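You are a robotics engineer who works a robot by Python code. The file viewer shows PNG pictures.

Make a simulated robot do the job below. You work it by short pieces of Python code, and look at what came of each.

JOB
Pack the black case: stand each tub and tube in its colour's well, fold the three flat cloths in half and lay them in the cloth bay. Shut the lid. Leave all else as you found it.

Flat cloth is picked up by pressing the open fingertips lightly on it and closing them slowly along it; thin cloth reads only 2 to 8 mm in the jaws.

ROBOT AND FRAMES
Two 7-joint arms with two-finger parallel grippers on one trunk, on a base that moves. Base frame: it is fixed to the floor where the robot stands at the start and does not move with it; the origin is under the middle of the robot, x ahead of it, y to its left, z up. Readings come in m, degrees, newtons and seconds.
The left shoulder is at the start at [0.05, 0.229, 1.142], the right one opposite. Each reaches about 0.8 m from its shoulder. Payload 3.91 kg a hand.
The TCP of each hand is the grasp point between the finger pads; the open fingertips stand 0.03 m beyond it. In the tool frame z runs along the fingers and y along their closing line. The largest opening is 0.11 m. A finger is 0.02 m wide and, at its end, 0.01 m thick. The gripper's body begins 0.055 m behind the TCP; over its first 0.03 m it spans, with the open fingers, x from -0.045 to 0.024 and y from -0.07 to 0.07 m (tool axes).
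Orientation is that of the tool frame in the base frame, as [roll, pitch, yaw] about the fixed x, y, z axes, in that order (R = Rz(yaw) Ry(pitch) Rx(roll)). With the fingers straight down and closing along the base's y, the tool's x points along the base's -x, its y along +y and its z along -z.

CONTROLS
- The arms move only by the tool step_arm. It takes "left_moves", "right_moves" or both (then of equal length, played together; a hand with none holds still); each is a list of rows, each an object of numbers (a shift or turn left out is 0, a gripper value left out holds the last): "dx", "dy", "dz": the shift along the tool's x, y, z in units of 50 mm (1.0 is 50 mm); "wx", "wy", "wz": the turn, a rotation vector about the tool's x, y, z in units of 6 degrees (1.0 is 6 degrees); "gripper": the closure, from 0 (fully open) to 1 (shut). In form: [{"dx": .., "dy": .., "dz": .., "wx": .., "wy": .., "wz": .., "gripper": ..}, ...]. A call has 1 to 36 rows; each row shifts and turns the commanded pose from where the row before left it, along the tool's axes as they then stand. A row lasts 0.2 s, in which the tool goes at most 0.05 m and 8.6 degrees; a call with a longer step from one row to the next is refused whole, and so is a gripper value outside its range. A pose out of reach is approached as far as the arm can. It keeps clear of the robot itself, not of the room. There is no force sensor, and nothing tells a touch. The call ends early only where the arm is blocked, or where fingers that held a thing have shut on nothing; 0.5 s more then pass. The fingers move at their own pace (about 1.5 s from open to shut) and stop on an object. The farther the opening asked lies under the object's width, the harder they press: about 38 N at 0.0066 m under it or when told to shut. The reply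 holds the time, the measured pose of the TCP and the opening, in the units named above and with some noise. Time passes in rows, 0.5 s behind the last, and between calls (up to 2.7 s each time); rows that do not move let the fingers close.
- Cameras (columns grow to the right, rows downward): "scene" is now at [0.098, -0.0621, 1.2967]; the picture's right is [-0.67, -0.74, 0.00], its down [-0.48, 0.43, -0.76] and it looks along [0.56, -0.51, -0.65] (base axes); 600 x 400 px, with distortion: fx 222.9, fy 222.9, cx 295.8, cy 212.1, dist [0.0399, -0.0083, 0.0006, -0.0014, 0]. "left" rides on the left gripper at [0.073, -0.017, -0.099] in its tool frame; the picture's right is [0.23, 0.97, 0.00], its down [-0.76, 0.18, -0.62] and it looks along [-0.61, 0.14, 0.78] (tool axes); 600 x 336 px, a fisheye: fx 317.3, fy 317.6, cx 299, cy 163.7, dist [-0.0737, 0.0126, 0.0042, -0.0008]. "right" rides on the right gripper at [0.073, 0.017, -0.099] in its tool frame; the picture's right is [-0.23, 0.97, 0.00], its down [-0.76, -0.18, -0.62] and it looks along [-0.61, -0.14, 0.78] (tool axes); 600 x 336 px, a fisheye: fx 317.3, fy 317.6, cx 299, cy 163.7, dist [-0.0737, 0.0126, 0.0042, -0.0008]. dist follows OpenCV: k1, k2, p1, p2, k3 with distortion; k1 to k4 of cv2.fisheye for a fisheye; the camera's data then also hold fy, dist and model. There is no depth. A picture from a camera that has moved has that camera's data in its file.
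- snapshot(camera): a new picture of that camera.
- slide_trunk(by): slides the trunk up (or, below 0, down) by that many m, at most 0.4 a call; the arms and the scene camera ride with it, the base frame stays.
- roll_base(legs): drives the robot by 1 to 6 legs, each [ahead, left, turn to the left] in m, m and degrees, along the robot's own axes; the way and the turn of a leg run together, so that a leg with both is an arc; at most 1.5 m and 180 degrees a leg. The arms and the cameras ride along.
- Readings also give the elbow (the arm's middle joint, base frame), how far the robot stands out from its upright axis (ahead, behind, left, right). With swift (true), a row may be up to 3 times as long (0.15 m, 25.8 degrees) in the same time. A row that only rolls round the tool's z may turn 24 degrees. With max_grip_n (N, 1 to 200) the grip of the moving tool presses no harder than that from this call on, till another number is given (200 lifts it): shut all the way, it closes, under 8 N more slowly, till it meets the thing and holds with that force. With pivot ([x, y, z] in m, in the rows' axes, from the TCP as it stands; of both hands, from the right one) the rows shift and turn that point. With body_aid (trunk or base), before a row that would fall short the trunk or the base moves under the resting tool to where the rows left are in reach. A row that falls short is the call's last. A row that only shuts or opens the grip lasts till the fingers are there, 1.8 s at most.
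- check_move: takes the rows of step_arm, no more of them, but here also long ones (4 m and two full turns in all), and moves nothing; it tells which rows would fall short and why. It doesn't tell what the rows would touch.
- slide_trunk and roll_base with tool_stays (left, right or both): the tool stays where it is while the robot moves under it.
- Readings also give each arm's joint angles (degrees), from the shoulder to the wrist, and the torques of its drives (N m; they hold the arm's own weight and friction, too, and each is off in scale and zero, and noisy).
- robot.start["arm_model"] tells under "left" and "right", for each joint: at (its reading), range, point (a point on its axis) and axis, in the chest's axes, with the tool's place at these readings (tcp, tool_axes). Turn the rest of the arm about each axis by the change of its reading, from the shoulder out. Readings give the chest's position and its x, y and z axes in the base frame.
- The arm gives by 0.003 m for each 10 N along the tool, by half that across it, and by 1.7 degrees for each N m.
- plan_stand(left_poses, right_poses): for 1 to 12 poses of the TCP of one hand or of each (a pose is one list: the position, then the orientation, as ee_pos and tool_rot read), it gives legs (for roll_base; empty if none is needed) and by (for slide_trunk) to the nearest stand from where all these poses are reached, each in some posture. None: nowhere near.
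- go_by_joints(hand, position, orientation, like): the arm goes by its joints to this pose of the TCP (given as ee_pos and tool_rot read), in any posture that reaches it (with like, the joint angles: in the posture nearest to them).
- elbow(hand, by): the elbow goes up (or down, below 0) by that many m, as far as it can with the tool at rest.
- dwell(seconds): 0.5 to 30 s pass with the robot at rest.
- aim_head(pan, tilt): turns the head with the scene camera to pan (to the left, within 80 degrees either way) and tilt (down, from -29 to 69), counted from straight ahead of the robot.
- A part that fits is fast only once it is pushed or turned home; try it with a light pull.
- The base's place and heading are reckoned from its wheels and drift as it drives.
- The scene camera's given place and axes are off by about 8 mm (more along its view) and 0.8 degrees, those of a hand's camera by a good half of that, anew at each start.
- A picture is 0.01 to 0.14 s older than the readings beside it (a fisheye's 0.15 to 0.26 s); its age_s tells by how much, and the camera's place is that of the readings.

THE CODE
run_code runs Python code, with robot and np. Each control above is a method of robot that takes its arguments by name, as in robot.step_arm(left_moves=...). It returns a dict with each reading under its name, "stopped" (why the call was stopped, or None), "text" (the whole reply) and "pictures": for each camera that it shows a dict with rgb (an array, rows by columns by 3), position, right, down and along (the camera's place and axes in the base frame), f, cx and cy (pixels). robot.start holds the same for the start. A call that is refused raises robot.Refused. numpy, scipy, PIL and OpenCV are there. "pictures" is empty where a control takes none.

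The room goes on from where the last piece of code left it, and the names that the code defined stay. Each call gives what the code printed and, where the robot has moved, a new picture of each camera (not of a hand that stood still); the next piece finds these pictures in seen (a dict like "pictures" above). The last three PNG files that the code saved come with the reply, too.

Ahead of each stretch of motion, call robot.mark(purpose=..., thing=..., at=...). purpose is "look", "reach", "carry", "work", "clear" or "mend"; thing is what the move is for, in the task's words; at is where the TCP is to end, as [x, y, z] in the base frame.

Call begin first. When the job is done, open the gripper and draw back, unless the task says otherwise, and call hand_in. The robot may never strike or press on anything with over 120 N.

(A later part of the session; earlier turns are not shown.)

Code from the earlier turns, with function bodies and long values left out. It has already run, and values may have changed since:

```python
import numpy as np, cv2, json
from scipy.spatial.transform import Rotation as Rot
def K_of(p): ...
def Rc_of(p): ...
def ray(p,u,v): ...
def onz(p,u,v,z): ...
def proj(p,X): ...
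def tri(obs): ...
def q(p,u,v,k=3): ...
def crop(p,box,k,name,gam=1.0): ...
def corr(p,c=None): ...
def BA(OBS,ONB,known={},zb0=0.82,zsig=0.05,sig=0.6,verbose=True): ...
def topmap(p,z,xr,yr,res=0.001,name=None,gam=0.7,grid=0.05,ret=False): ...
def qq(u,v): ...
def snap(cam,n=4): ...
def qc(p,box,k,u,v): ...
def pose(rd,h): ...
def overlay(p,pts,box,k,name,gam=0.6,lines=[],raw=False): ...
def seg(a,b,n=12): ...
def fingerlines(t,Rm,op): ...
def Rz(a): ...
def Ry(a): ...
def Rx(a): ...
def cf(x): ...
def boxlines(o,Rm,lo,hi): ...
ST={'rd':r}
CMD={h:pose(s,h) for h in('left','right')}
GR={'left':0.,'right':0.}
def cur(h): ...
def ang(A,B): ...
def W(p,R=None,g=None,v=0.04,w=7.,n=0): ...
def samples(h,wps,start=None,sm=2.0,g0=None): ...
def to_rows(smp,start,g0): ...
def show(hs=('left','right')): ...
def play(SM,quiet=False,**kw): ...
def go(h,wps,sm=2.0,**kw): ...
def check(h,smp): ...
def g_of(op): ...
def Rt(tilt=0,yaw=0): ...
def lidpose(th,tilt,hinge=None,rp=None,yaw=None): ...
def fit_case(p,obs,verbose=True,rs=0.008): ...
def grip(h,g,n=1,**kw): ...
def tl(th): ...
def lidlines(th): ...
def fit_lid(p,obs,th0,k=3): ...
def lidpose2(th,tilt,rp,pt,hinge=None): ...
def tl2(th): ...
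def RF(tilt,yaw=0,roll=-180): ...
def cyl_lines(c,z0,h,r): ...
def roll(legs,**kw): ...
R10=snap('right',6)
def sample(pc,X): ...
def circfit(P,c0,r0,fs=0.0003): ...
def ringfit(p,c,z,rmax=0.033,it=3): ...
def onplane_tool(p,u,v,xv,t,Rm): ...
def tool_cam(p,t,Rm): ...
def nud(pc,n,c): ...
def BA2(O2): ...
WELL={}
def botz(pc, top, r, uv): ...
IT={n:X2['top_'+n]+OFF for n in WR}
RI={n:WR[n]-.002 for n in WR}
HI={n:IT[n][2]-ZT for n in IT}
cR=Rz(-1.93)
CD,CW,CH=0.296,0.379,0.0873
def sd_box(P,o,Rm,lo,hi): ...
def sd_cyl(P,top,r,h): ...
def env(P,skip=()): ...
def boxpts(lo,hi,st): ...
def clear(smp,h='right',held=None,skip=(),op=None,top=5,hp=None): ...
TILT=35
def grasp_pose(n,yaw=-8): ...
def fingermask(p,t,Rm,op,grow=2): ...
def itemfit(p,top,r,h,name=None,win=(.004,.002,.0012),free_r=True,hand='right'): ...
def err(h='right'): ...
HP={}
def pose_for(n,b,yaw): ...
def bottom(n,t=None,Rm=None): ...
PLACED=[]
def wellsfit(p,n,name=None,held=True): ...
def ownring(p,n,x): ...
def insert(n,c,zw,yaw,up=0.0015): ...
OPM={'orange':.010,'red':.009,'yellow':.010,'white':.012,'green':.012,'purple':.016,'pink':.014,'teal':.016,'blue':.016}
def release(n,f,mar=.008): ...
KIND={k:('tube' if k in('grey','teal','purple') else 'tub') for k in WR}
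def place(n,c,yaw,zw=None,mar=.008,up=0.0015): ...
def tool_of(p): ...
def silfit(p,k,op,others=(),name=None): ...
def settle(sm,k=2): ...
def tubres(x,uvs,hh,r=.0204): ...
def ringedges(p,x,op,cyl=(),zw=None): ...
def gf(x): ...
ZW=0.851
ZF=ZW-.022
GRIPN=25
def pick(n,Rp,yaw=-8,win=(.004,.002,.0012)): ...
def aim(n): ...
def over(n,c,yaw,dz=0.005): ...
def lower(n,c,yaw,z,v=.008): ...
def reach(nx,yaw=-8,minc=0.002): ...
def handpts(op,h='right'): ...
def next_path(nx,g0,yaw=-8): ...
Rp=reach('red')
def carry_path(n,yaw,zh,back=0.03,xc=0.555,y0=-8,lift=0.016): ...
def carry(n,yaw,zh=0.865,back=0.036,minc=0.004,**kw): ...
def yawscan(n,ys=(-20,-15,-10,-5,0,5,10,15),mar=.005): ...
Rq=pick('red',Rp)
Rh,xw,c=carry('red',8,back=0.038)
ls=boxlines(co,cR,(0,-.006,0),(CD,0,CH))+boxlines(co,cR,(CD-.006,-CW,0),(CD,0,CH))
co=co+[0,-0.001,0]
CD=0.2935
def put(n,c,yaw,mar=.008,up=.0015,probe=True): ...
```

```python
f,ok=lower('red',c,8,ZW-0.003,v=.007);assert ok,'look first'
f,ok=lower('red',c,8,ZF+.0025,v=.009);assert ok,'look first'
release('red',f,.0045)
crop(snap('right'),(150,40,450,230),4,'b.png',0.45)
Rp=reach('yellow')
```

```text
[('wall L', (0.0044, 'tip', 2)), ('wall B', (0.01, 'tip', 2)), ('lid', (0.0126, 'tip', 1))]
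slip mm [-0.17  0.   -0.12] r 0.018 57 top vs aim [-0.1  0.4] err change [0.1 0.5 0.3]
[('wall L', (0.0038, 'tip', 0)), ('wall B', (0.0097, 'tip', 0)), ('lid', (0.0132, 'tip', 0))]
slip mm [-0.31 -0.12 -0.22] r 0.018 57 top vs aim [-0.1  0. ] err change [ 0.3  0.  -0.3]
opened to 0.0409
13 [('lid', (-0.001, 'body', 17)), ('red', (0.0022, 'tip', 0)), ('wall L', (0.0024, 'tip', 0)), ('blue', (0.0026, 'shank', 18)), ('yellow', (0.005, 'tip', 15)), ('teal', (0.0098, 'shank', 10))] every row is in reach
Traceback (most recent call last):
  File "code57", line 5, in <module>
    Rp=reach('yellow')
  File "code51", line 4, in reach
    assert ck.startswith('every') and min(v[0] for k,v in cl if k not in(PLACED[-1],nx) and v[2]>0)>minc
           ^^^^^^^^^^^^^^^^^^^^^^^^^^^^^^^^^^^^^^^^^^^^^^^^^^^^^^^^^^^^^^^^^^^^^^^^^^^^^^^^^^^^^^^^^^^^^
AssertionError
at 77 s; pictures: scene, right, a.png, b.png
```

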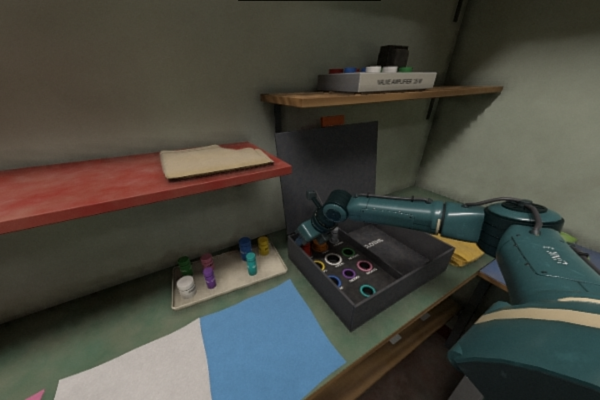

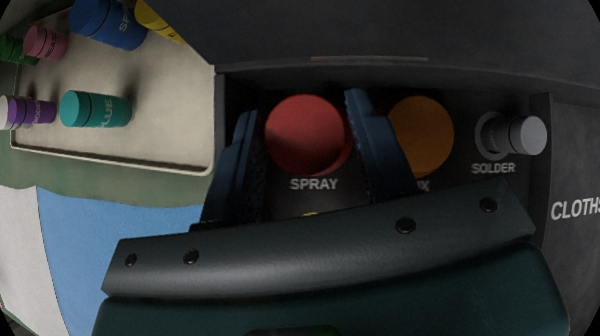

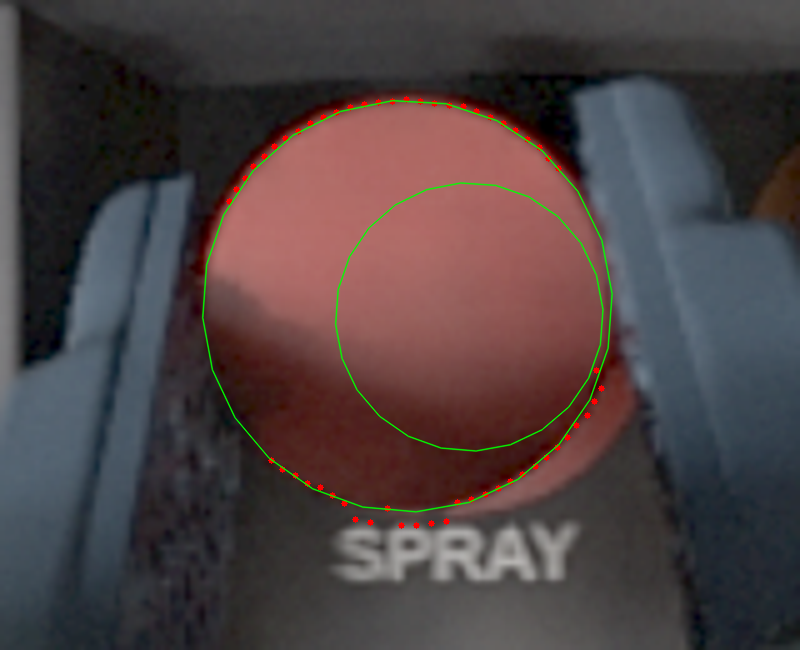

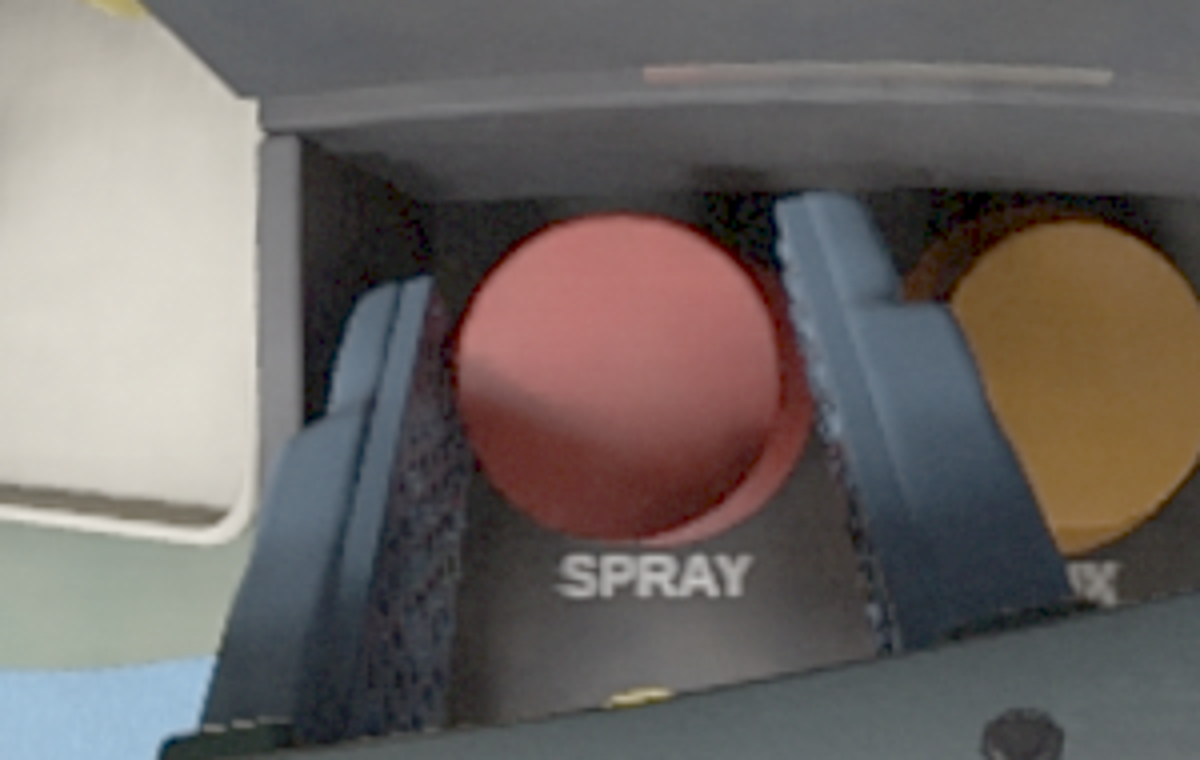

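```python
def itemfit_p(p,op,*a,**k):
    sv=ST['rd'];t,Rm=tool_of(p);ST['rd']=dict(sv);ST['rd']['right_ee_pos']=t;ST['rd']['right_tool_rot']=Rot.from_matrix(Rm).as_euler('xyz',degrees=True);ST['rd']['right_opening']=op
    try: return itemfit(p,*a,**k)
    finally: ST['rd']=sv
for k in('blue','yellow'):
  for dz in(0,-.002,-.004):
    out=[]
    for p,op in((Rp,.046),(Rq,.036)):
        f=itemfit_p(p,op,IT[k]+[0,.001,dz],RI[k],HI[k],'a.png' if k=='blue' else None,win=(.002,.0012,.001));out.append((np.round((f[0]-IT[k])*1000,1),round(f[1],4),f[2]))
    print(k,dz,out)
t,Rm=tool_of(R10)
for uv in((1505,523),(1604,687),(358,718),(303,862)):
    print(uv,onplane_tool(R10,*qq(*uv),0.024,t,Rm))
for y in(-8,-15,-20,-25,-30,-35,-40):
    pg,Rg=grasp_pose('yellow',y);print(y,clear([(pg,Rg,0),(pg-.02*Rz(y)[:,0]+[0,0,.008],Rg,0),(pg+[0,0,.016],Rg,0)],op=2*RI['yellow']+.009,skip=('yellow',),top=4))
```

```text
blue 0 [(array([-1.7,  0.4,  0. ]), np.float64(0.0172), 54), (array([-1.9, -0.2,  0. ]), np.float64(0.0173), 57)]
blue -0.002 [(array([-1.3, -0.3, -2. ]), np.float64(0.0175), 54), (array([-1.9, -0.8, -2. ]), np.float64(0.0175), 57)]
blue -0.004 [(array([-0.9, -0.9, -4. ]), np.float64(0.0177), 54), (array([-1.9, -1.5, -4. ]), np.float64(0.0178), 57)]
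yellow 0 [(array([ 0., -0.,  0.]), np.float64(0.0159), 50), (array([ 0.3, -1.2,  0. ]), np.float64(0.0157), 49)]
yellow -0.002 [(array([ 0.3, -1.2, -2. ]), np.float64(0.0161), 50), (array([ 0.2, -2.6, -2. ]), np.float64(0.0159), 49)]
yellow -0.004 [(array([ 0.5, -2.5, -4. ]), np.float64(0.0162), 50), (array([ 0. , -3.9, -4. ]), np.float64(0.0161), 49)]
(1505, 523) [ 0.024   0.0531 -0.0555]
(1604, 687) [ 0.024   0.0534 -0.0734]
(358, 718) [ 0.024  -0.0514 -0.0561]
(303, 862) [ 0.024  -0.0514 -0.0732]
-8 [('lid', (-0.0025, 'body', 1)), ('blue', (0.0031, 'shank', 0)), ('wall L', (0.0141, 'body', 0)), ('wall B', (0.0151, 'body', 0))]
-15 [('lid', (-0.0002, 'body', 2)), ('blue', (0.0031, 'shank', 0)), ('wall L', (0.0156, 'body', 0)), ('teal', (0.0179, 'motor', 0))]
-20 [('blue', (0.0025, 'shank', 0)), ('lid', (0.0029, 'body', 2)), ('teal', (0.0174, 'motor', 0)), ('wall L', (0.0194, 'body', 0))]
-25 [('blue', (0.0015, 'shank', 0)), ('lid', (0.0049, 'body', 0)), ('teal', (0.0174, 'motor', 0)), ('wall L', (0.0247, 'body', 0))]
-30 [('blue', (0.0001, 'shank', 0)), ('lid', (0.0091, 'body', 0)), ('teal', (0.0174, 'motor', 0)), ('wall L', (0.031, 'body', 0))]
-35 [('blue', (-0.0016, 'shank', 0)), ('lid', (0.014, 'body', 0)), ('teal', (0.0174, 'motor', 0)), ('wall L', (0.0365, 'body', 0))]
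-40 [('blue', (-0.0026, 'shank', 0)), ('teal', (0.0174, 'motor', 0)), ('lid', (0.0199, 'body', 0)), ('red shelf', (0.0367, 'wrist', 2))]
at 77 s; pictures: a.png
```

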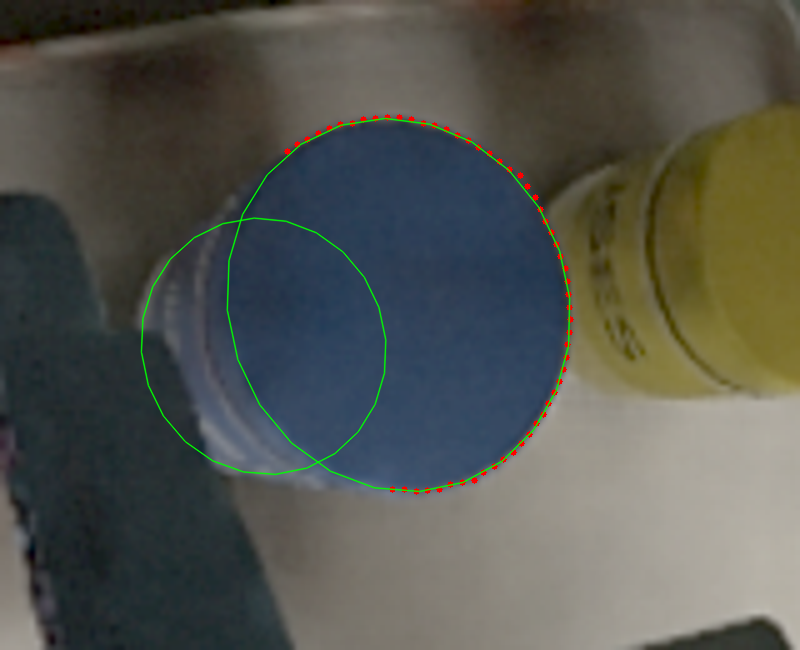

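```python
_hp=handpts
def handpts(op,h='right'):
    Q,r,nm=_hp(op,h);Q=Q.copy();Q[nm=='body',1]*=max(.06,op/2+.015)/.07;return Q,r,nm
IT['blue']=IT['blue']+[-.0018,0,0];IT['yellow']=IT['yellow']+[.0003,-.002,-.001];HI['yellow']-=.001
OPM['yellow']=.009
Rp=reach('yellow',yaw=-14)
```

```text
14 [('red', (0.0022, 'tip', 0)), ('wall L', (0.0024, 'tip', 0)), ('yellow', (0.0028, 'tip', 16)), ('blue', (0.0045, 'shank', 19)), ('lid', (0.0067, 'body', 16)), ('teal', (0.0112, 'shank', 11))] every row is in reach
right [ 0.7126 -0.2287  0.904 ] [180.0, -35.0, -13.9] op 0.0409 q [75.9, 43.0, -83.7, 84.4, 49.4, -67.1, -117.3] elb [0.369, -0.385, 1.086] | err mm [ 0.6 -0.2 -0.7] 0.1
t 80.2 chest [0.0852, 0.0403, 1.1431] stopped None
fit [ 3.0544 -2.8913  0.    ] (np.float64(0.0160318377828119), 55, 9.294167229118369e-05)
at 80 s; pictures: scene, right, c.png, a.png
```

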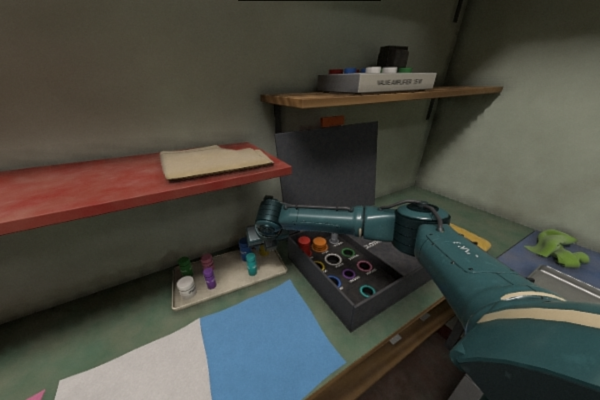

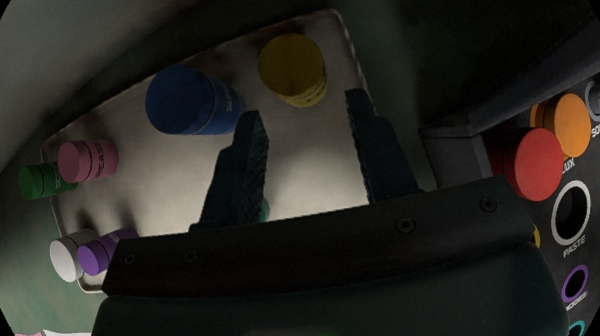

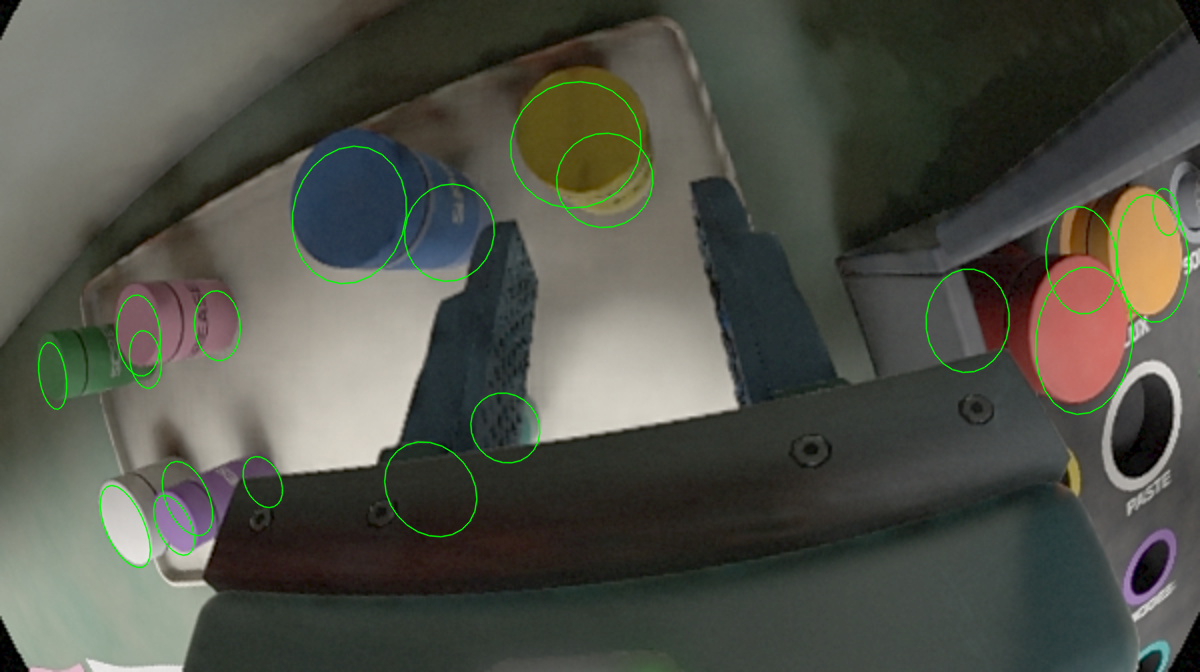

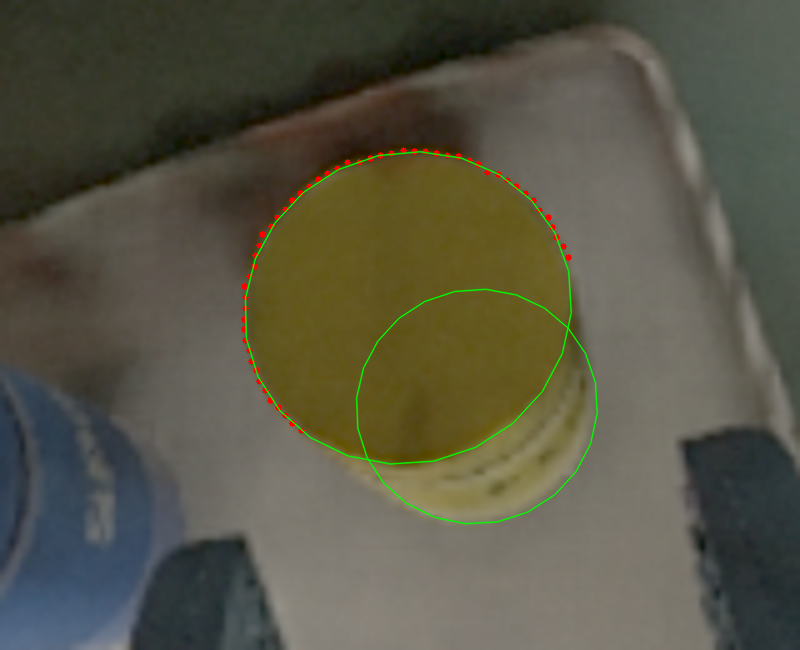

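```python
f=itemfit(Rp,IT['blue']+[.003,-.001,0],RI['blue'],HI['blue'],win=(.003,.0015,.001));print(np.round((f[0]-IT['blue'])*1000,1),f[1:]);IT['blue']=f[0]
Rq=pick('yellow',Rp,yaw=-18);yawscan('yellow',(0,5,10,15,20,25),.0045)
```

```text
[ 4.  -1.5  0. ] (np.float64(0.017434168918608738), 51, 8.804388241526358e-05)
fit [ 3.0544 -2.8913  0.    ] (np.float64(0.0160318377828119), 55, 9.294167229118369e-05)
[('yellow', (0.0032, 'tip', 1)), ('blue', (0.0057, 'shank', 3)), ('lid', (0.0066, 'body', 1)), ('teal', (0.0178, 'motor', 3))]
right [ 0.7481 -0.2358  0.8935] [-179.9, -34.9, -17.9] op 0.0319 q [75.7, 36.7, -83.3, 71.8, 49.6, -65.0, -119.0] elb [0.389, -0.3582, 1.0809] | err mm [ 0.8 -0.5  0.1] 0.2
t 82.5 chest [0.0852, 0.0403, 1.143] stopped None
in hand [-0.0016  0.0003  0.0102] (np.float64(0.016092279366193365), 55, 9.578552870323498e-05) shift [-3.2558  0.5051  0.    ]
0 [('wall L', (0.0006, 'shank', 0)), ('foam', (0.0159, 'tip', 0)), ('red', (0.0328, 'tip', 0))]
5 [('wall L', (0.0003, 'shank', 0)), ('foam', (0.0159, 'tip', 0)), ('red', (0.0308, 'tip', 0))]
10 [('wall L', (0.0003, 'shank', 0)), ('foam', (0.0159, 'tip', 0)), ('red', (0.029, 'tip', 0))]
15 [('wall L', (0.0004, 'tip', 0)), ('foam', (0.0159, 'tip', 0)), ('red', (0.0274, 'tip', 0))]
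20 [('wall L', (-0.0005, 'tip', 0)), ('foam', (0.0159, 'tip', 0)), ('red', (0.0253, 'tip', 0))]
25 [('wall L', (-0.0011, 'tip', 0)), ('foam', (0.0159, 'tip', 0)), ('red', (0.023, 'tip', 0))]
at 82 s; pictures: scene, right, a.png
```

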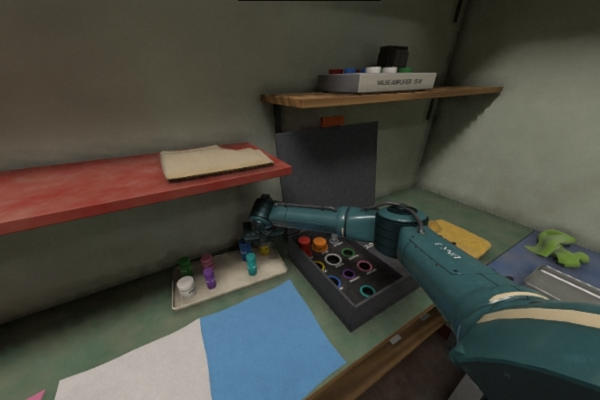

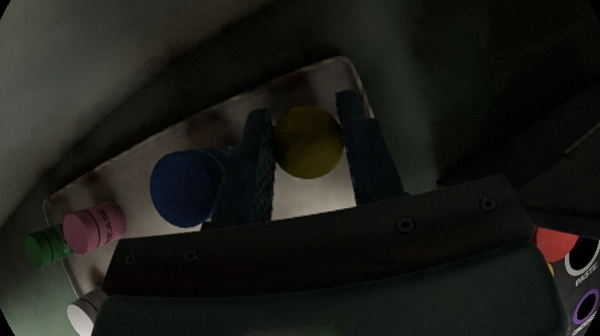

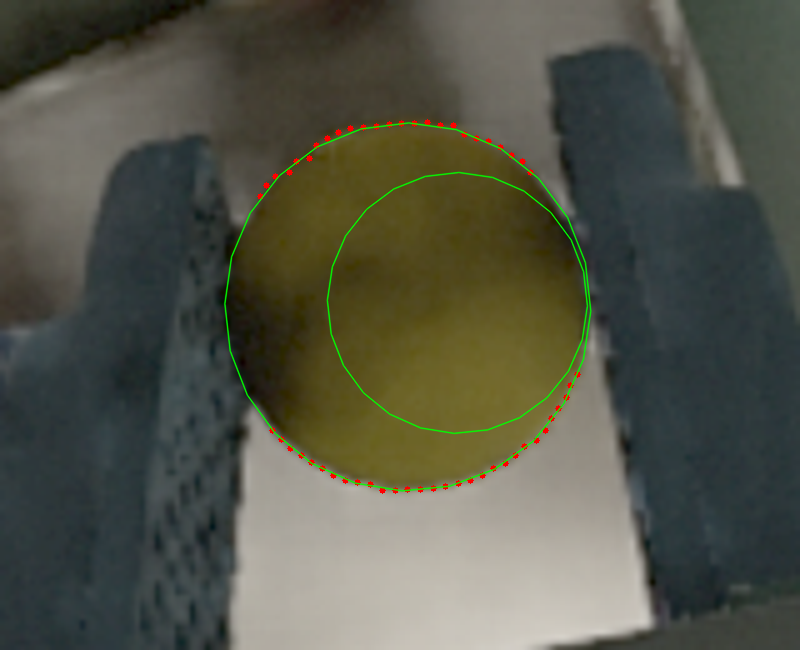

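```python
f=itemfit(Rq,IT['blue']-[.003,0,0],RI['blue'],HI['blue'],win=(.003,.0015,.001));print(np.round((f[0]-IT['blue'])*1000,1),f[1:]);IT['blue']=f[0]
Rh,xw,c=carry('yellow',3,back=0.036,y0=-18)
overlay(Rh,[],(100,0,500,240),3,'c.png',0.5,boxlines(co,cR,(0,-.006,0),(CD,0,CH)));
```

```text
[-3.8  1.6  0. ] (np.float64(0.017375731598127254), 43, 4.509715531066105e-05)
14 [('lid', (0.0072, 'body', 1)), ('wall L', (0.0091, 'tip', 13)), ('blue', (0.0105, 'shank', 0)), ('teal', (0.0185, 'shank', 3)), ('red shelf', (0.021, 'camera', 7)), ('wall B', (0.0254, 'body', 0))]
every row is in reach
right [ 0.5485 -0.331   0.9311] [179.9, -35.1, 3.2] op 0.0319 q [72.6, 83.9, -82.2, 119.4, 61.1, -54.1, -138.7] elb [0.187, -0.4952, 1.1279] | err mm [ 0.8 -0.3 -0.6] 0.19
t 85.7 chest [0.0851, 0.0404, 1.1408] stopped None
slip [ 0.36 -0.29  0.25] (np.float64(0.016049415267930866), 56, 9.750919575721856e-05)
wells offset mm [ 0.48 -1.02 -0.92] {'red': 11, 'orange': 7, 'yellow': 43, 'white': 71, 'green': 72, 'blue': 12, 'purple': 23} med res 0.1
own ring [0.11 0.04] 71
aim vs model mm [ 0.03 -1.35]
at 86 s; pictures: scene, right, b.png, c.png
```

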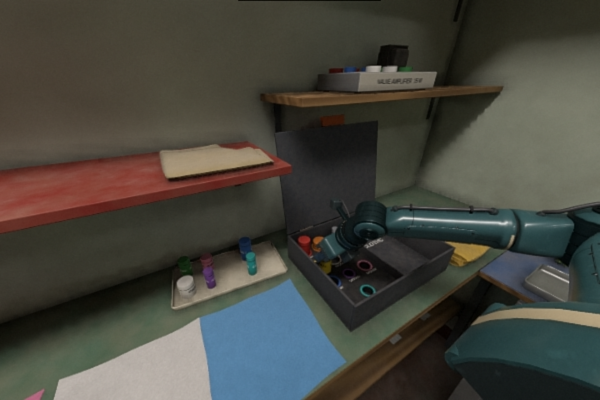

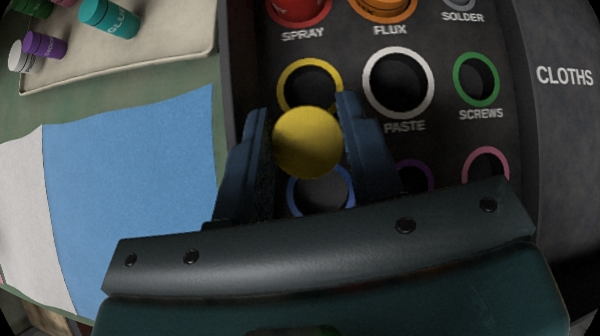

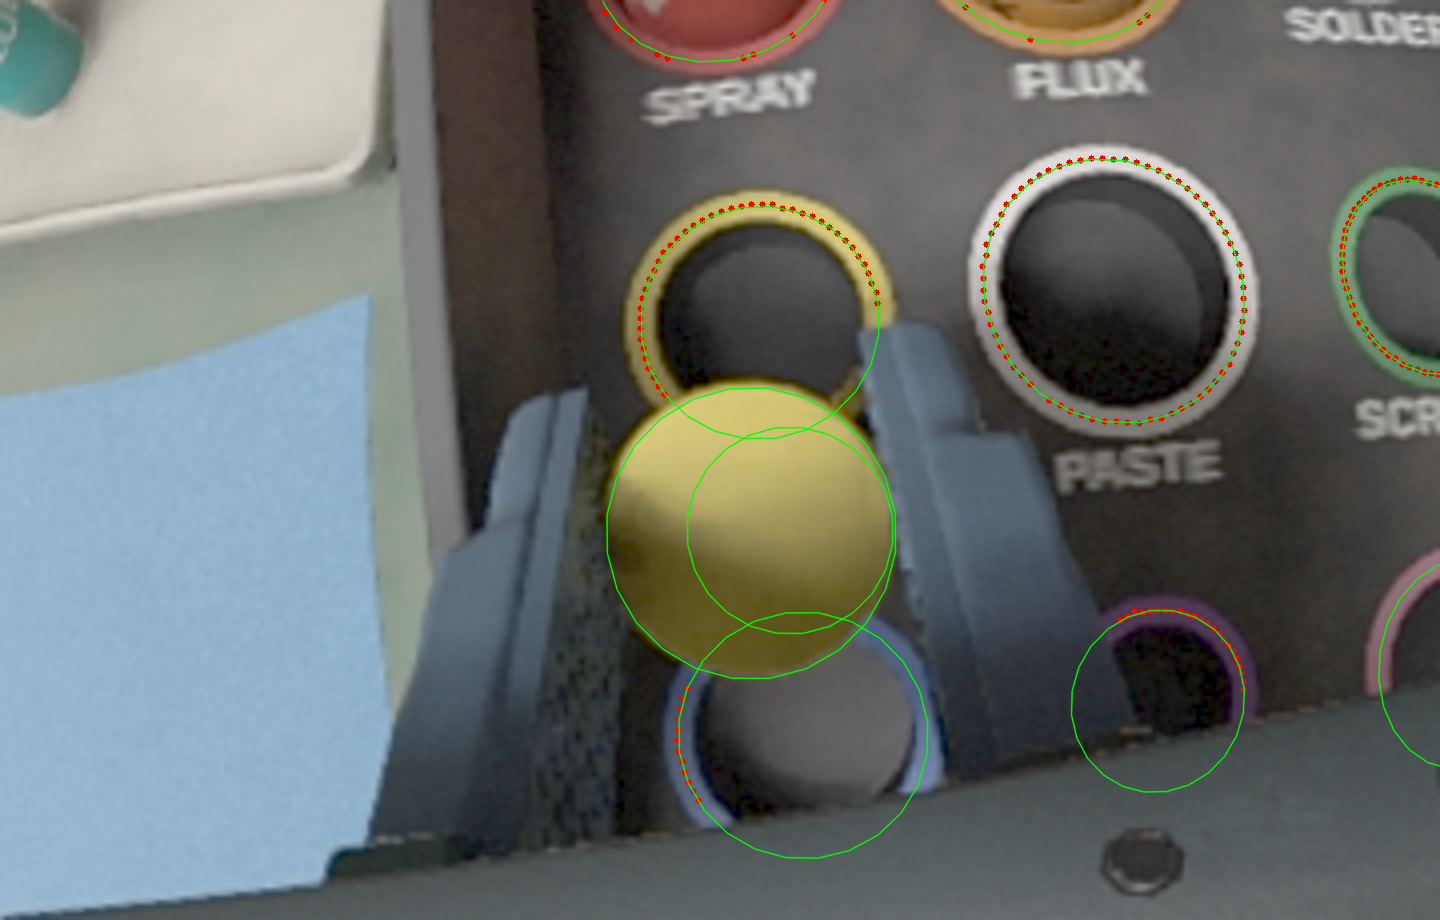

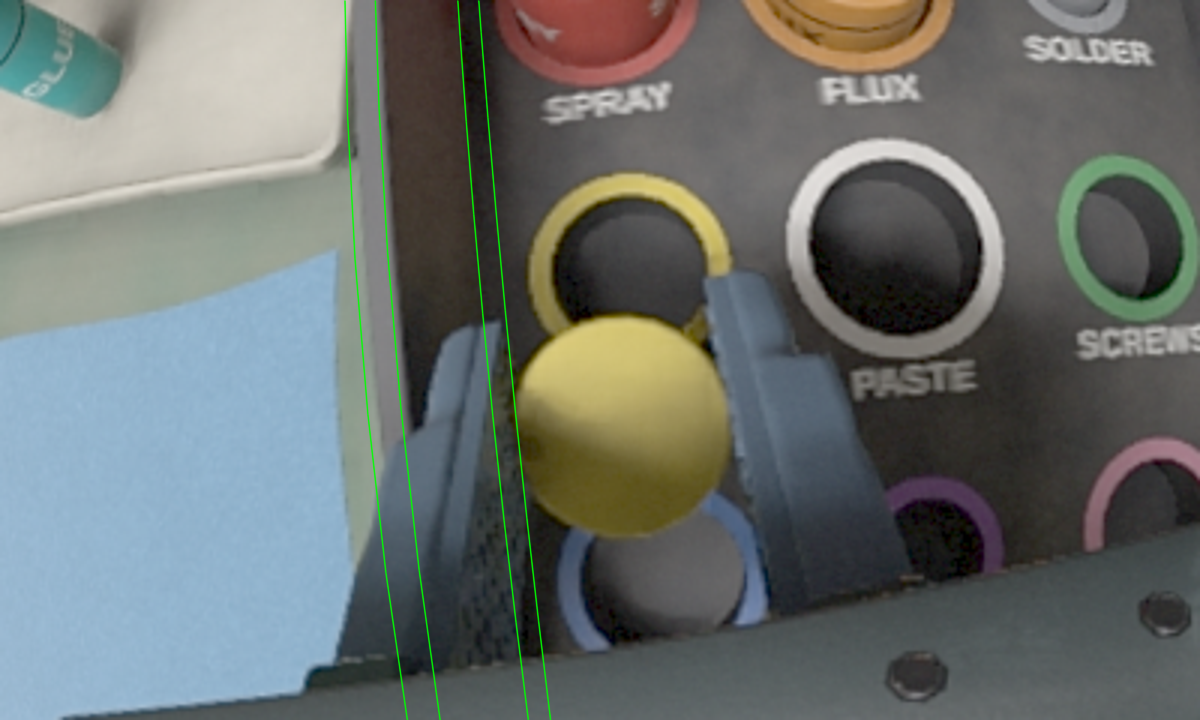

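```python
def inhand(p,n,name=None):
    t,Rm=tool_of(p);f=itemfit_p(p,2*RI[n],t+Rm@HP[n],RI[n],HI[n],name,win=(.003,.0015,.001));return Rm.T@(f[0]-t),f
print(inhand(Rq,'yellow')[0],inhand(Rh,'yellow')[0],HP['yellow'])
HP['yellow']=inhand(Rh,'yellow')[0]
def over(n,c,yaw,dz=0.005):
    b=bottom(n);e=err();wps=[]
    if b[2]>ZW+0.03: wps+=[W(pose_for(n,[*c,b[2]-.004],yaw)[0]-e,RF(TILT,yaw),v=.02),W(pose_for(n,[*c,ZW+.016],yaw)[0]-e,v=.022),W(pose_for(n,[*c,ZW+dz],yaw)[0]-e,v=.012)]
    else: wps+=[W(pose_for(n,[*c,ZW+dz+.003],yaw)[0]-e,RF(TILT,yaw),v=.016),W(pose_for(n,[*c,ZW+dz],yaw)[0]-e,v=.005)]
    sm=samples('right',wps,sm=1.6);cl=clear(sm,held=n,skip=(n,),op=2*RI[n],hp=HP[n],top=4);print(cl);assert cl[0][1][0]>0.001
    play({'right':settle(sm,1)});Ro=snap('right');t,Rm=cur('right')
    xw,cnt=wellsfit(Ro,n,'b.png');c2=WELL[n]+xw[:2]+((t+Rm@HP[n])[2]-ZW)*np.array([-.0079,-.0052])
    print('bottom-aim mm',np.round((bottom(n)[:2]-c)*1000,2),'second aim - first',np.round((c2-c)*1000,2))
    good=sum(v for v in cnt.values() if v>=15) if sum(v>=15 for v in cnt.values())>=2 and abs(xw[2])<.002 else 0
    return c2,good
put('yellow',c,3,mar=.004,up=.0015)
```

```text
[-0.0014  0.0002  0.0103] [-0.0014 -0.      0.0103] [-0.0016  0.0003  0.0102]
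[('wall L', (0.0069, 'shank', 4)), ('red', (0.0324, 'tip', 4)), ('foam', (0.042, 'tip', 4)), ('orange', (0.0489, 'tip', 4))]
right [ 0.5834 -0.3302  0.9229] [180.0, -35.1, 3.1] op 0.0319 q [72.2, 77.8, -81.7, 111.8, 61.5, -53.9, -140.5] elb [0.217, -0.487, 1.1181] | err mm [ 0.7 -0.  -0.4] 0.14
t 87.1 chest [0.085, 0.0404, 1.1408] stopped None
wells offset mm [-0.44 -0.91 -1.96] {'red': 33, 'orange': 34, 'white': 50, 'green': 72} med res 0.1
bottom-aim mm [-0.06  0.32] second aim - first [-0.97  0.12]
[('wall L', (0.0053, 'shank', 2)), ('red', (0.0325, 'tip', 0)), ('foam', (0.0338, 'tip', 2))]
slip mm [ 0.01 -0.15  0.01] r 0.0161 55 top vs aim [ 0.2 -0.1] err change [ 0.2 -0.2  0.3]
[('wall L', (0.0041, 'shank', 3)), ('foam', (0.016, 'tip', 3)), ('red', (0.0327, 'tip', 0))]
slip mm [ 0.03 -0.05  0.02] r 0.0161 56 top vs aim [0.  0.5] err change [-0.   0.5  0.7]
opened to 0.0358
at 90 s; pictures: scene, right, b.png, a.png
```

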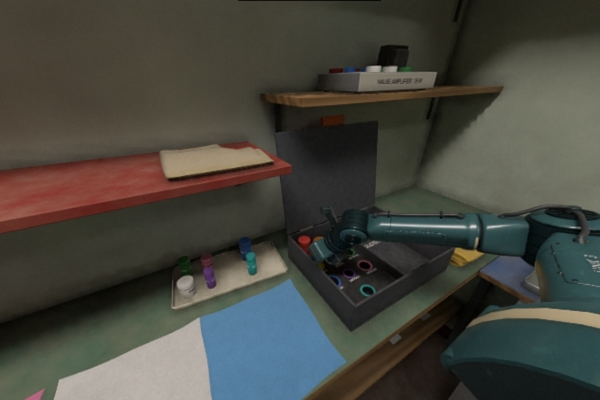

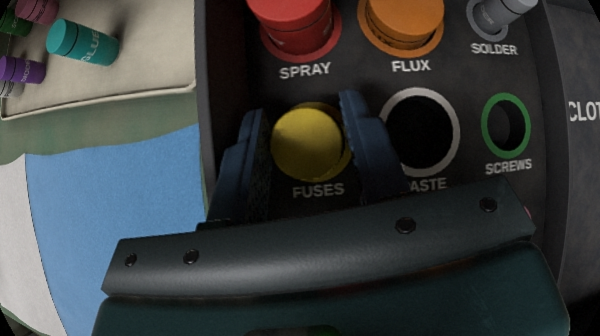

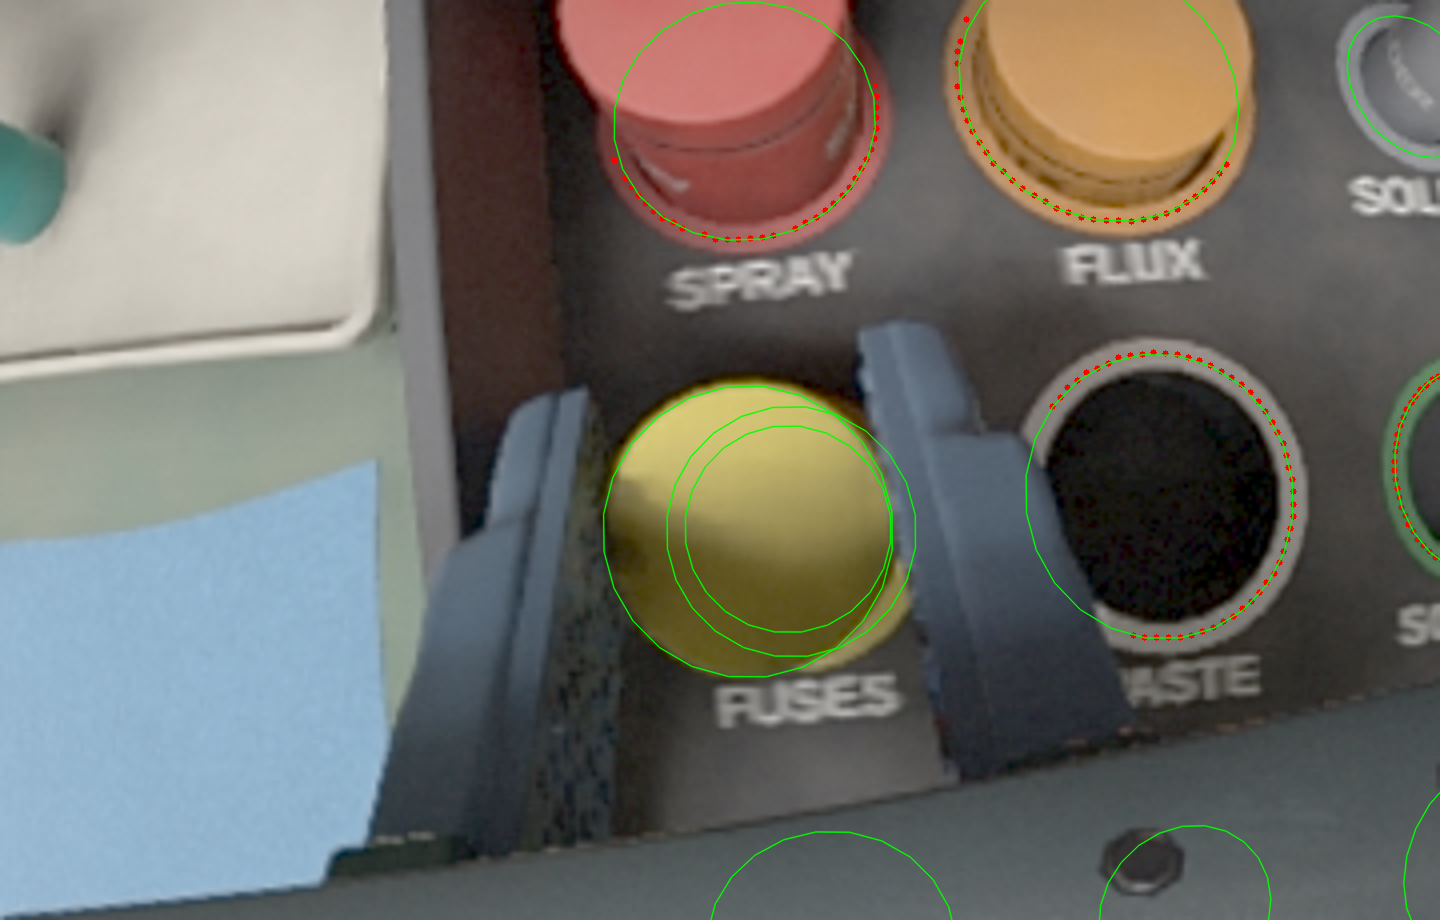

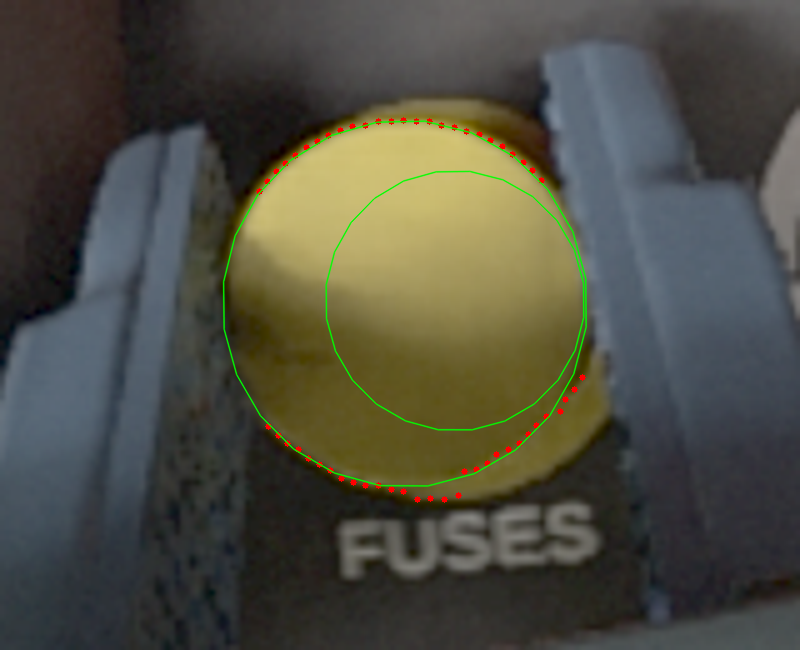

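```python
def reach(nx,yaw=-8,minc=0.002):
    sm,pg,Rg=next_path(nx,GR['right'],yaw);full=sm+samples('right',[W(pg,Rg,v=.01)],start=sm[-1][:2],g0=sm[-1][2])
    cl=clear(full,top=6);ck=check('right',full);print(len(sm),cl,ck)
    assert ck.startswith('every') and min(v[0] for k,v in cl if k not in(PLACED[-1],nx) and v[2]>0)>minc
    robot.mark(purpose="reach",thing=f"the {nx} {KIND[nx]}",at=pg.tolist())
    play({'right':settle(sm,2)});return snap('right')
def pick(n,Rp,yaw=-8,win=(.004,.002,.0012)):
    f=itemfit(Rp,IT[n],RI[n],HI[n],'c.png',win=win);print('fit',(f[0]-IT[n])*1000,f[1:])
    assert np.linalg.norm(f[0]-IT[n])<0.005 and abs(f[1]-RI[n])<0.0008 and f[2]>20 and f[3]<.0003
    IT[n]=f[0]
    pg,Rg=grasp_pose(n,yaw);sm=samples('right',[W(pg-err(),Rg,v=.016)],sm=1.5)
    cl=clear(sm,top=4);print(cl);assert cl[0][1][0]>0.001
    play({'right':sm},quiet=True);grip('right',1.0,max_grip_n=GRIPN)
    Rq=snap('right');t,Rm=tool_of(Rq);HP[n]=Rm.T@(IT[n]-t);HP[n],f=inhand(Rq,n,'a.png');print('in hand',HP[n],f[1:],'shift',(f[0]-IT[n])*1000)
    op=ST['rd']['right_opening'];assert abs(op-2*RI[n])<0.003 and abs(HP[n][1])<0.001 and abs(f[1]-op/2)<.0004
    return Rq
def aim(n):
    Rh=snap('right');hp,f=inhand(Rh,n);print('slip',np.round((hp-HP[n])*1000,2),f[1:]);assert np.linalg.norm(hp-HP[n])<.0008;HP[n]=(HP[n]+hp)/2
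    xw,cnt=wellsfit(Rh,n,'b.png');c=ownring(Rh,n,xw)
    c=c+(f[0][2]-ZW)*np.array([-.0079,-.0052]);print('aim vs model mm',np.round((c-WELL[n])*1000,2))
    return Rh,xw,c
Rp=reach('white');Rq=pick('white',Rp);yawscan('white',(-15,-8,0),.007)
Rh,xw,c=carry('white',-8,back=0.038)
```

```text
16 [('yellow', (0.0017, 'tip', 0)), ('wall L', (0.0024, 'shank', 0)), ('white', (0.006, 'tip', 18)), ('purple', (0.0071, 'shank', 21)), ('foam', (0.0212, 'tip', 0)), ('red shelf', (0.0256, 'wrist', 12))] every row is in reach
right [0.6894 0.0086 0.9124] [-180.0, -34.8, -8.0] op 0.0493 q [78.2, 13.0, -86.3, 77.8, 44.9, -79.0, -103.7] elb [0.436, -0.239, 1.08] | err mm [ 0.5 -0.   0. ] 0.2
t 93.6 chest [0.085, 0.0404, 1.141] stopped None
fit [-2.1665 -0.5776  0.    ] (np.float64(0.019138080926110905), 68, 9.621909716760191e-05)
[('white', (0.0056, 'tip', 1)), ('purple', (0.0061, 'shank', 3)), ('bench', (0.029, 'tip', 3)), ('red shelf', (0.0394, 'wrist', 0))]
right [0.708  0.0052 0.883 ] [-180.0, -34.8, -8.0] op 0.0378 q [75.9, 11.2, -87.2, 71.0, 43.4, -73.9, -105.8] elb [0.4341, -0.2288, 1.0672] | err mm [1.4 0.  0.1] 0.2
t 95.7 chest [0.085, 0.0404, 1.141] stopped None
in hand [0.0003 0.0001 0.0121] (np.float64(0.01914343527105789), 58, 0.00010106173035853011) shift [-0.2664  0.1814  0.    ]
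-15 [('foam', (0.005, 'tip', 0)), ('yellow', (0.0056, 'shank', 0)), ('wall L', (0.0241, 'body', 0))]
-8 [('foam', (0.005, 'tip', 0)), ('yellow', (0.0069, 'shank', 0)), ('wall L', (0.0297, 'body', 0))]
0 [('foam', (0.005, 'tip', 0)), ('yellow', (0.0074, 'shank', 0)), ('bench', (0.0325, 'tip', 0))]
18 [('purple', (0.0124, 'shank', 0)), ('wall L', (0.0161, 'item', 12)), ('yellow', (0.0231, 'tip', 17)), ('red shelf', (0.0277, 'camera', 10)), ('bench', (0.0326, 'tip', 0)), ('foam', (0.0395, 'tip', 17))]
every row is in reach
right [ 0.5418 -0.3835  0.9208] [179.7, -35.2, -7.8] op 0.0378 q [70.3, 87.5, -82.3, 116.8, 57.6, -53.7, -131.5] elb [0.168, -0.497, 1.132] | err mm [ 0.4  0.1 -0.1] 0.32
t 100.1 chest [0.0851, 0.0404, 1.1403] stopped None
slip [-0.05  0.09 -0.04] (np.float64(0.019185382568969553), 58, 9.674075092589232e-05)
wells offset mm [-0.25 -1.28 -0.57] {'red': 25, 'orange': 15, 'yellow': 20, 'white': 44, 'green': 72, 'blue': 8, 'purple': 10, 'pink': 40} med res 0.11
own ring [ 0.13 -0.02] 73
aim vs model mm [-0.6  -1.61]
at 100 s; pictures: scene, right, c.png, a.png, b.png
```

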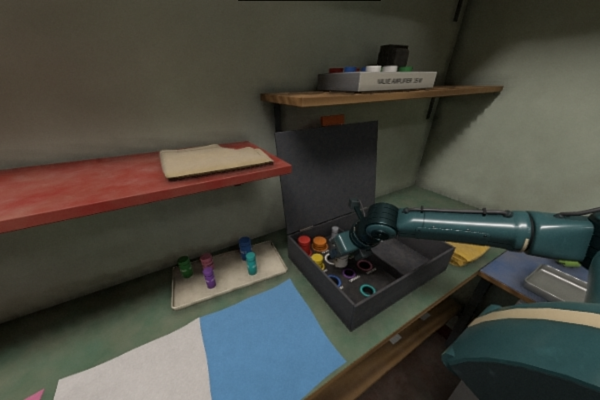

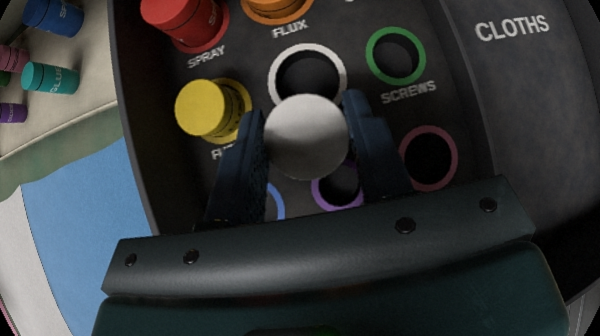

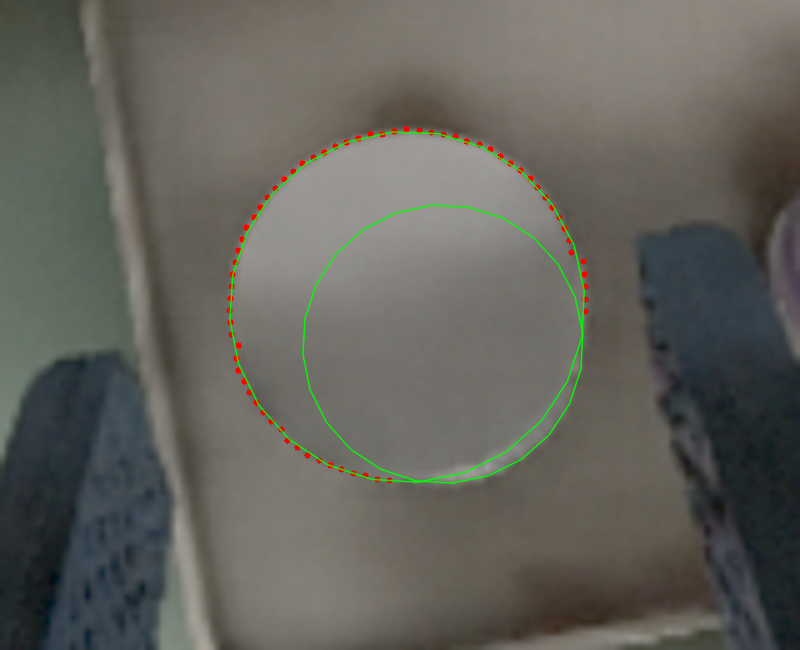

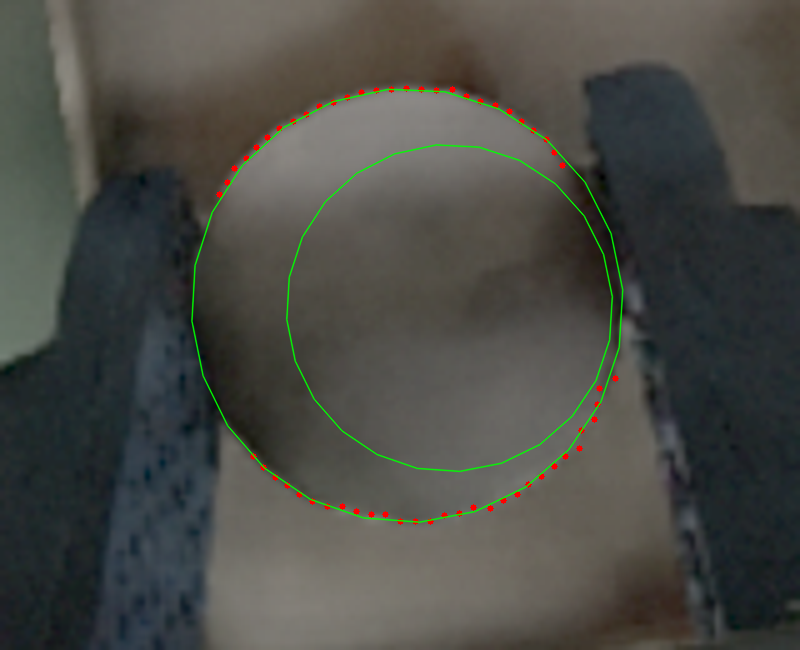

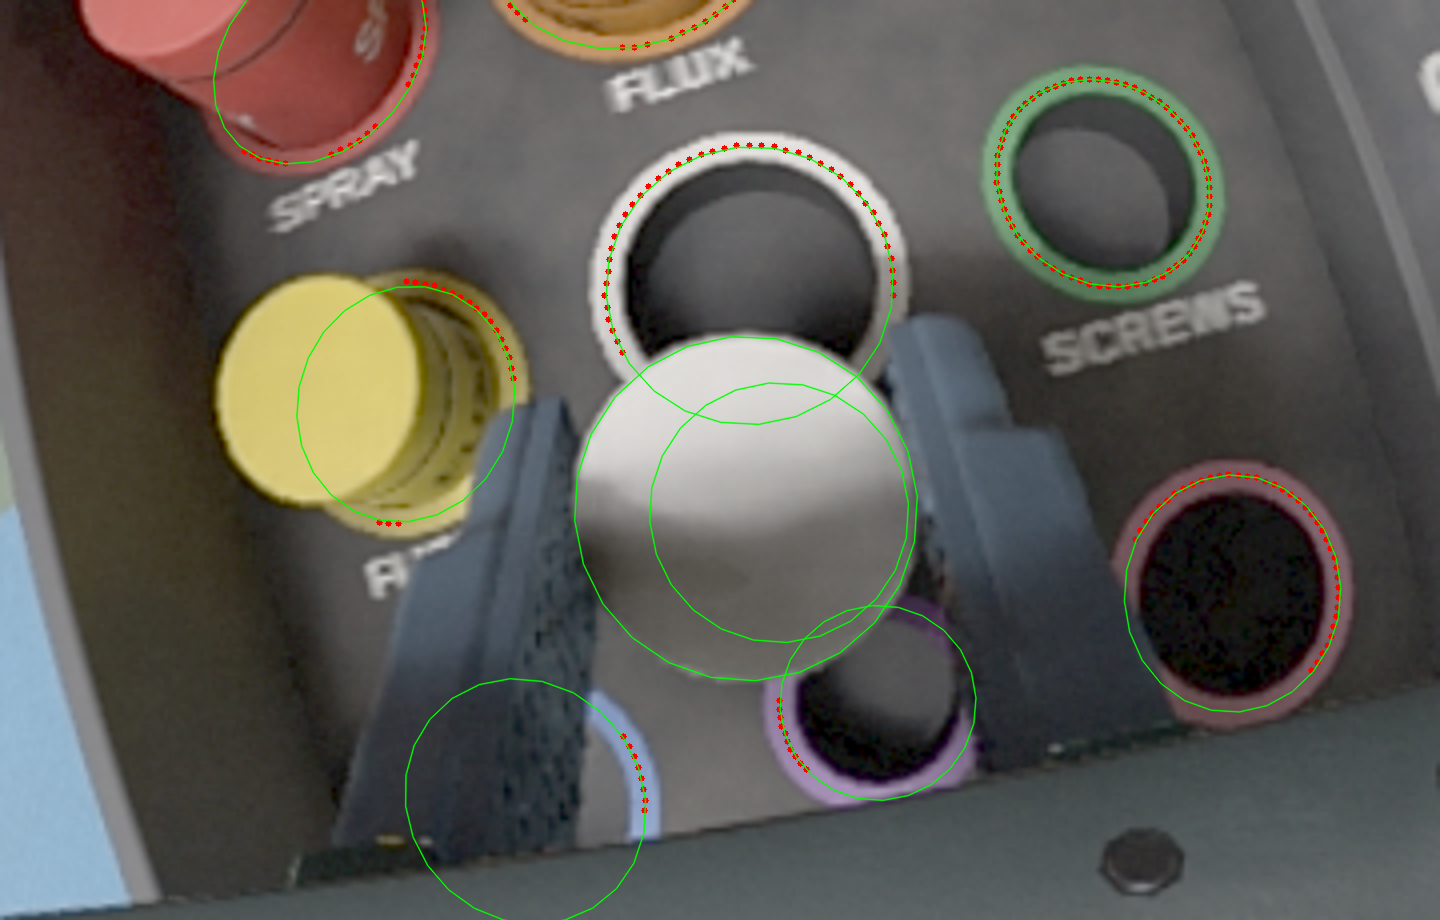

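```python
put('white',c,-8,mar=.007)
Rp=reach('green',yaw=0);Rq=pick('green',Rp,yaw=0);yawscan('green',(-20,-15,-8),.007)
Rh,xw,c=carry('green',-12,back=0.034,y0=0)
```

```text
[('yellow', (0.0163, 'tip', 2)), ('foam', (0.0306, 'tip', 4)), ('orange', (0.031, 'item', 4)), ('red', (0.0424, 'tip', 4))]
right [ 0.5788 -0.3908  0.9115] [179.8, -35.1, -7.8] op 0.0378 q [70.0, 81.4, -81.6, 108.1, 59.0, -52.9, -134.8] elb [0.199, -0.4919, 1.12] | err mm [ 0.7 -0.3 -0.4] 0.21
t 101.4 chest [0.0851, 0.0403, 1.1403] stopped None
wells offset mm [-0.29 -1.9  -1.44] {'red': 25, 'orange': 26, 'grey': 22, 'yellow': 6, 'green': 59} med res 0.11
bottom-aim mm [ 0.35 -0.38] second aim - first [-0.09 -0.56]
[('yellow', (0.0163, 'shank', 2)), ('foam', (0.023, 'tip', 2)), ('orange', (0.0311, 'item', 0))]
slip mm [ 0.   -0.14  0.  ] r 0.0192 58 top vs aim [-0.2  0.1] err change [-0.2  0.   0.7]
[('foam', (0.0047, 'tip', 3)), ('yellow', (0.012, 'shank', 2)), ('orange', (0.0311, 'item', 2))]
slip mm [-0.96  0.02 -0.67] r 0.02 53 top vs aim [-1.   0.6] err change [ 0.2  0.5 -0.6]
Traceback (most recent call last):
  File "code64", line 1, in <module>
    put('white',c,-8,mar=.007)
    ~~~^^^^^^^^^^^^^^^^^^^^^^^
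  File "code56", line 8, in put
    f,ok=lower(n,c,yaw,ZF+up,v=.009);assert ok,'look first'
                                            ^^
AssertionError: look first
at 104 s; pictures: scene, right, b.png, a.png
```

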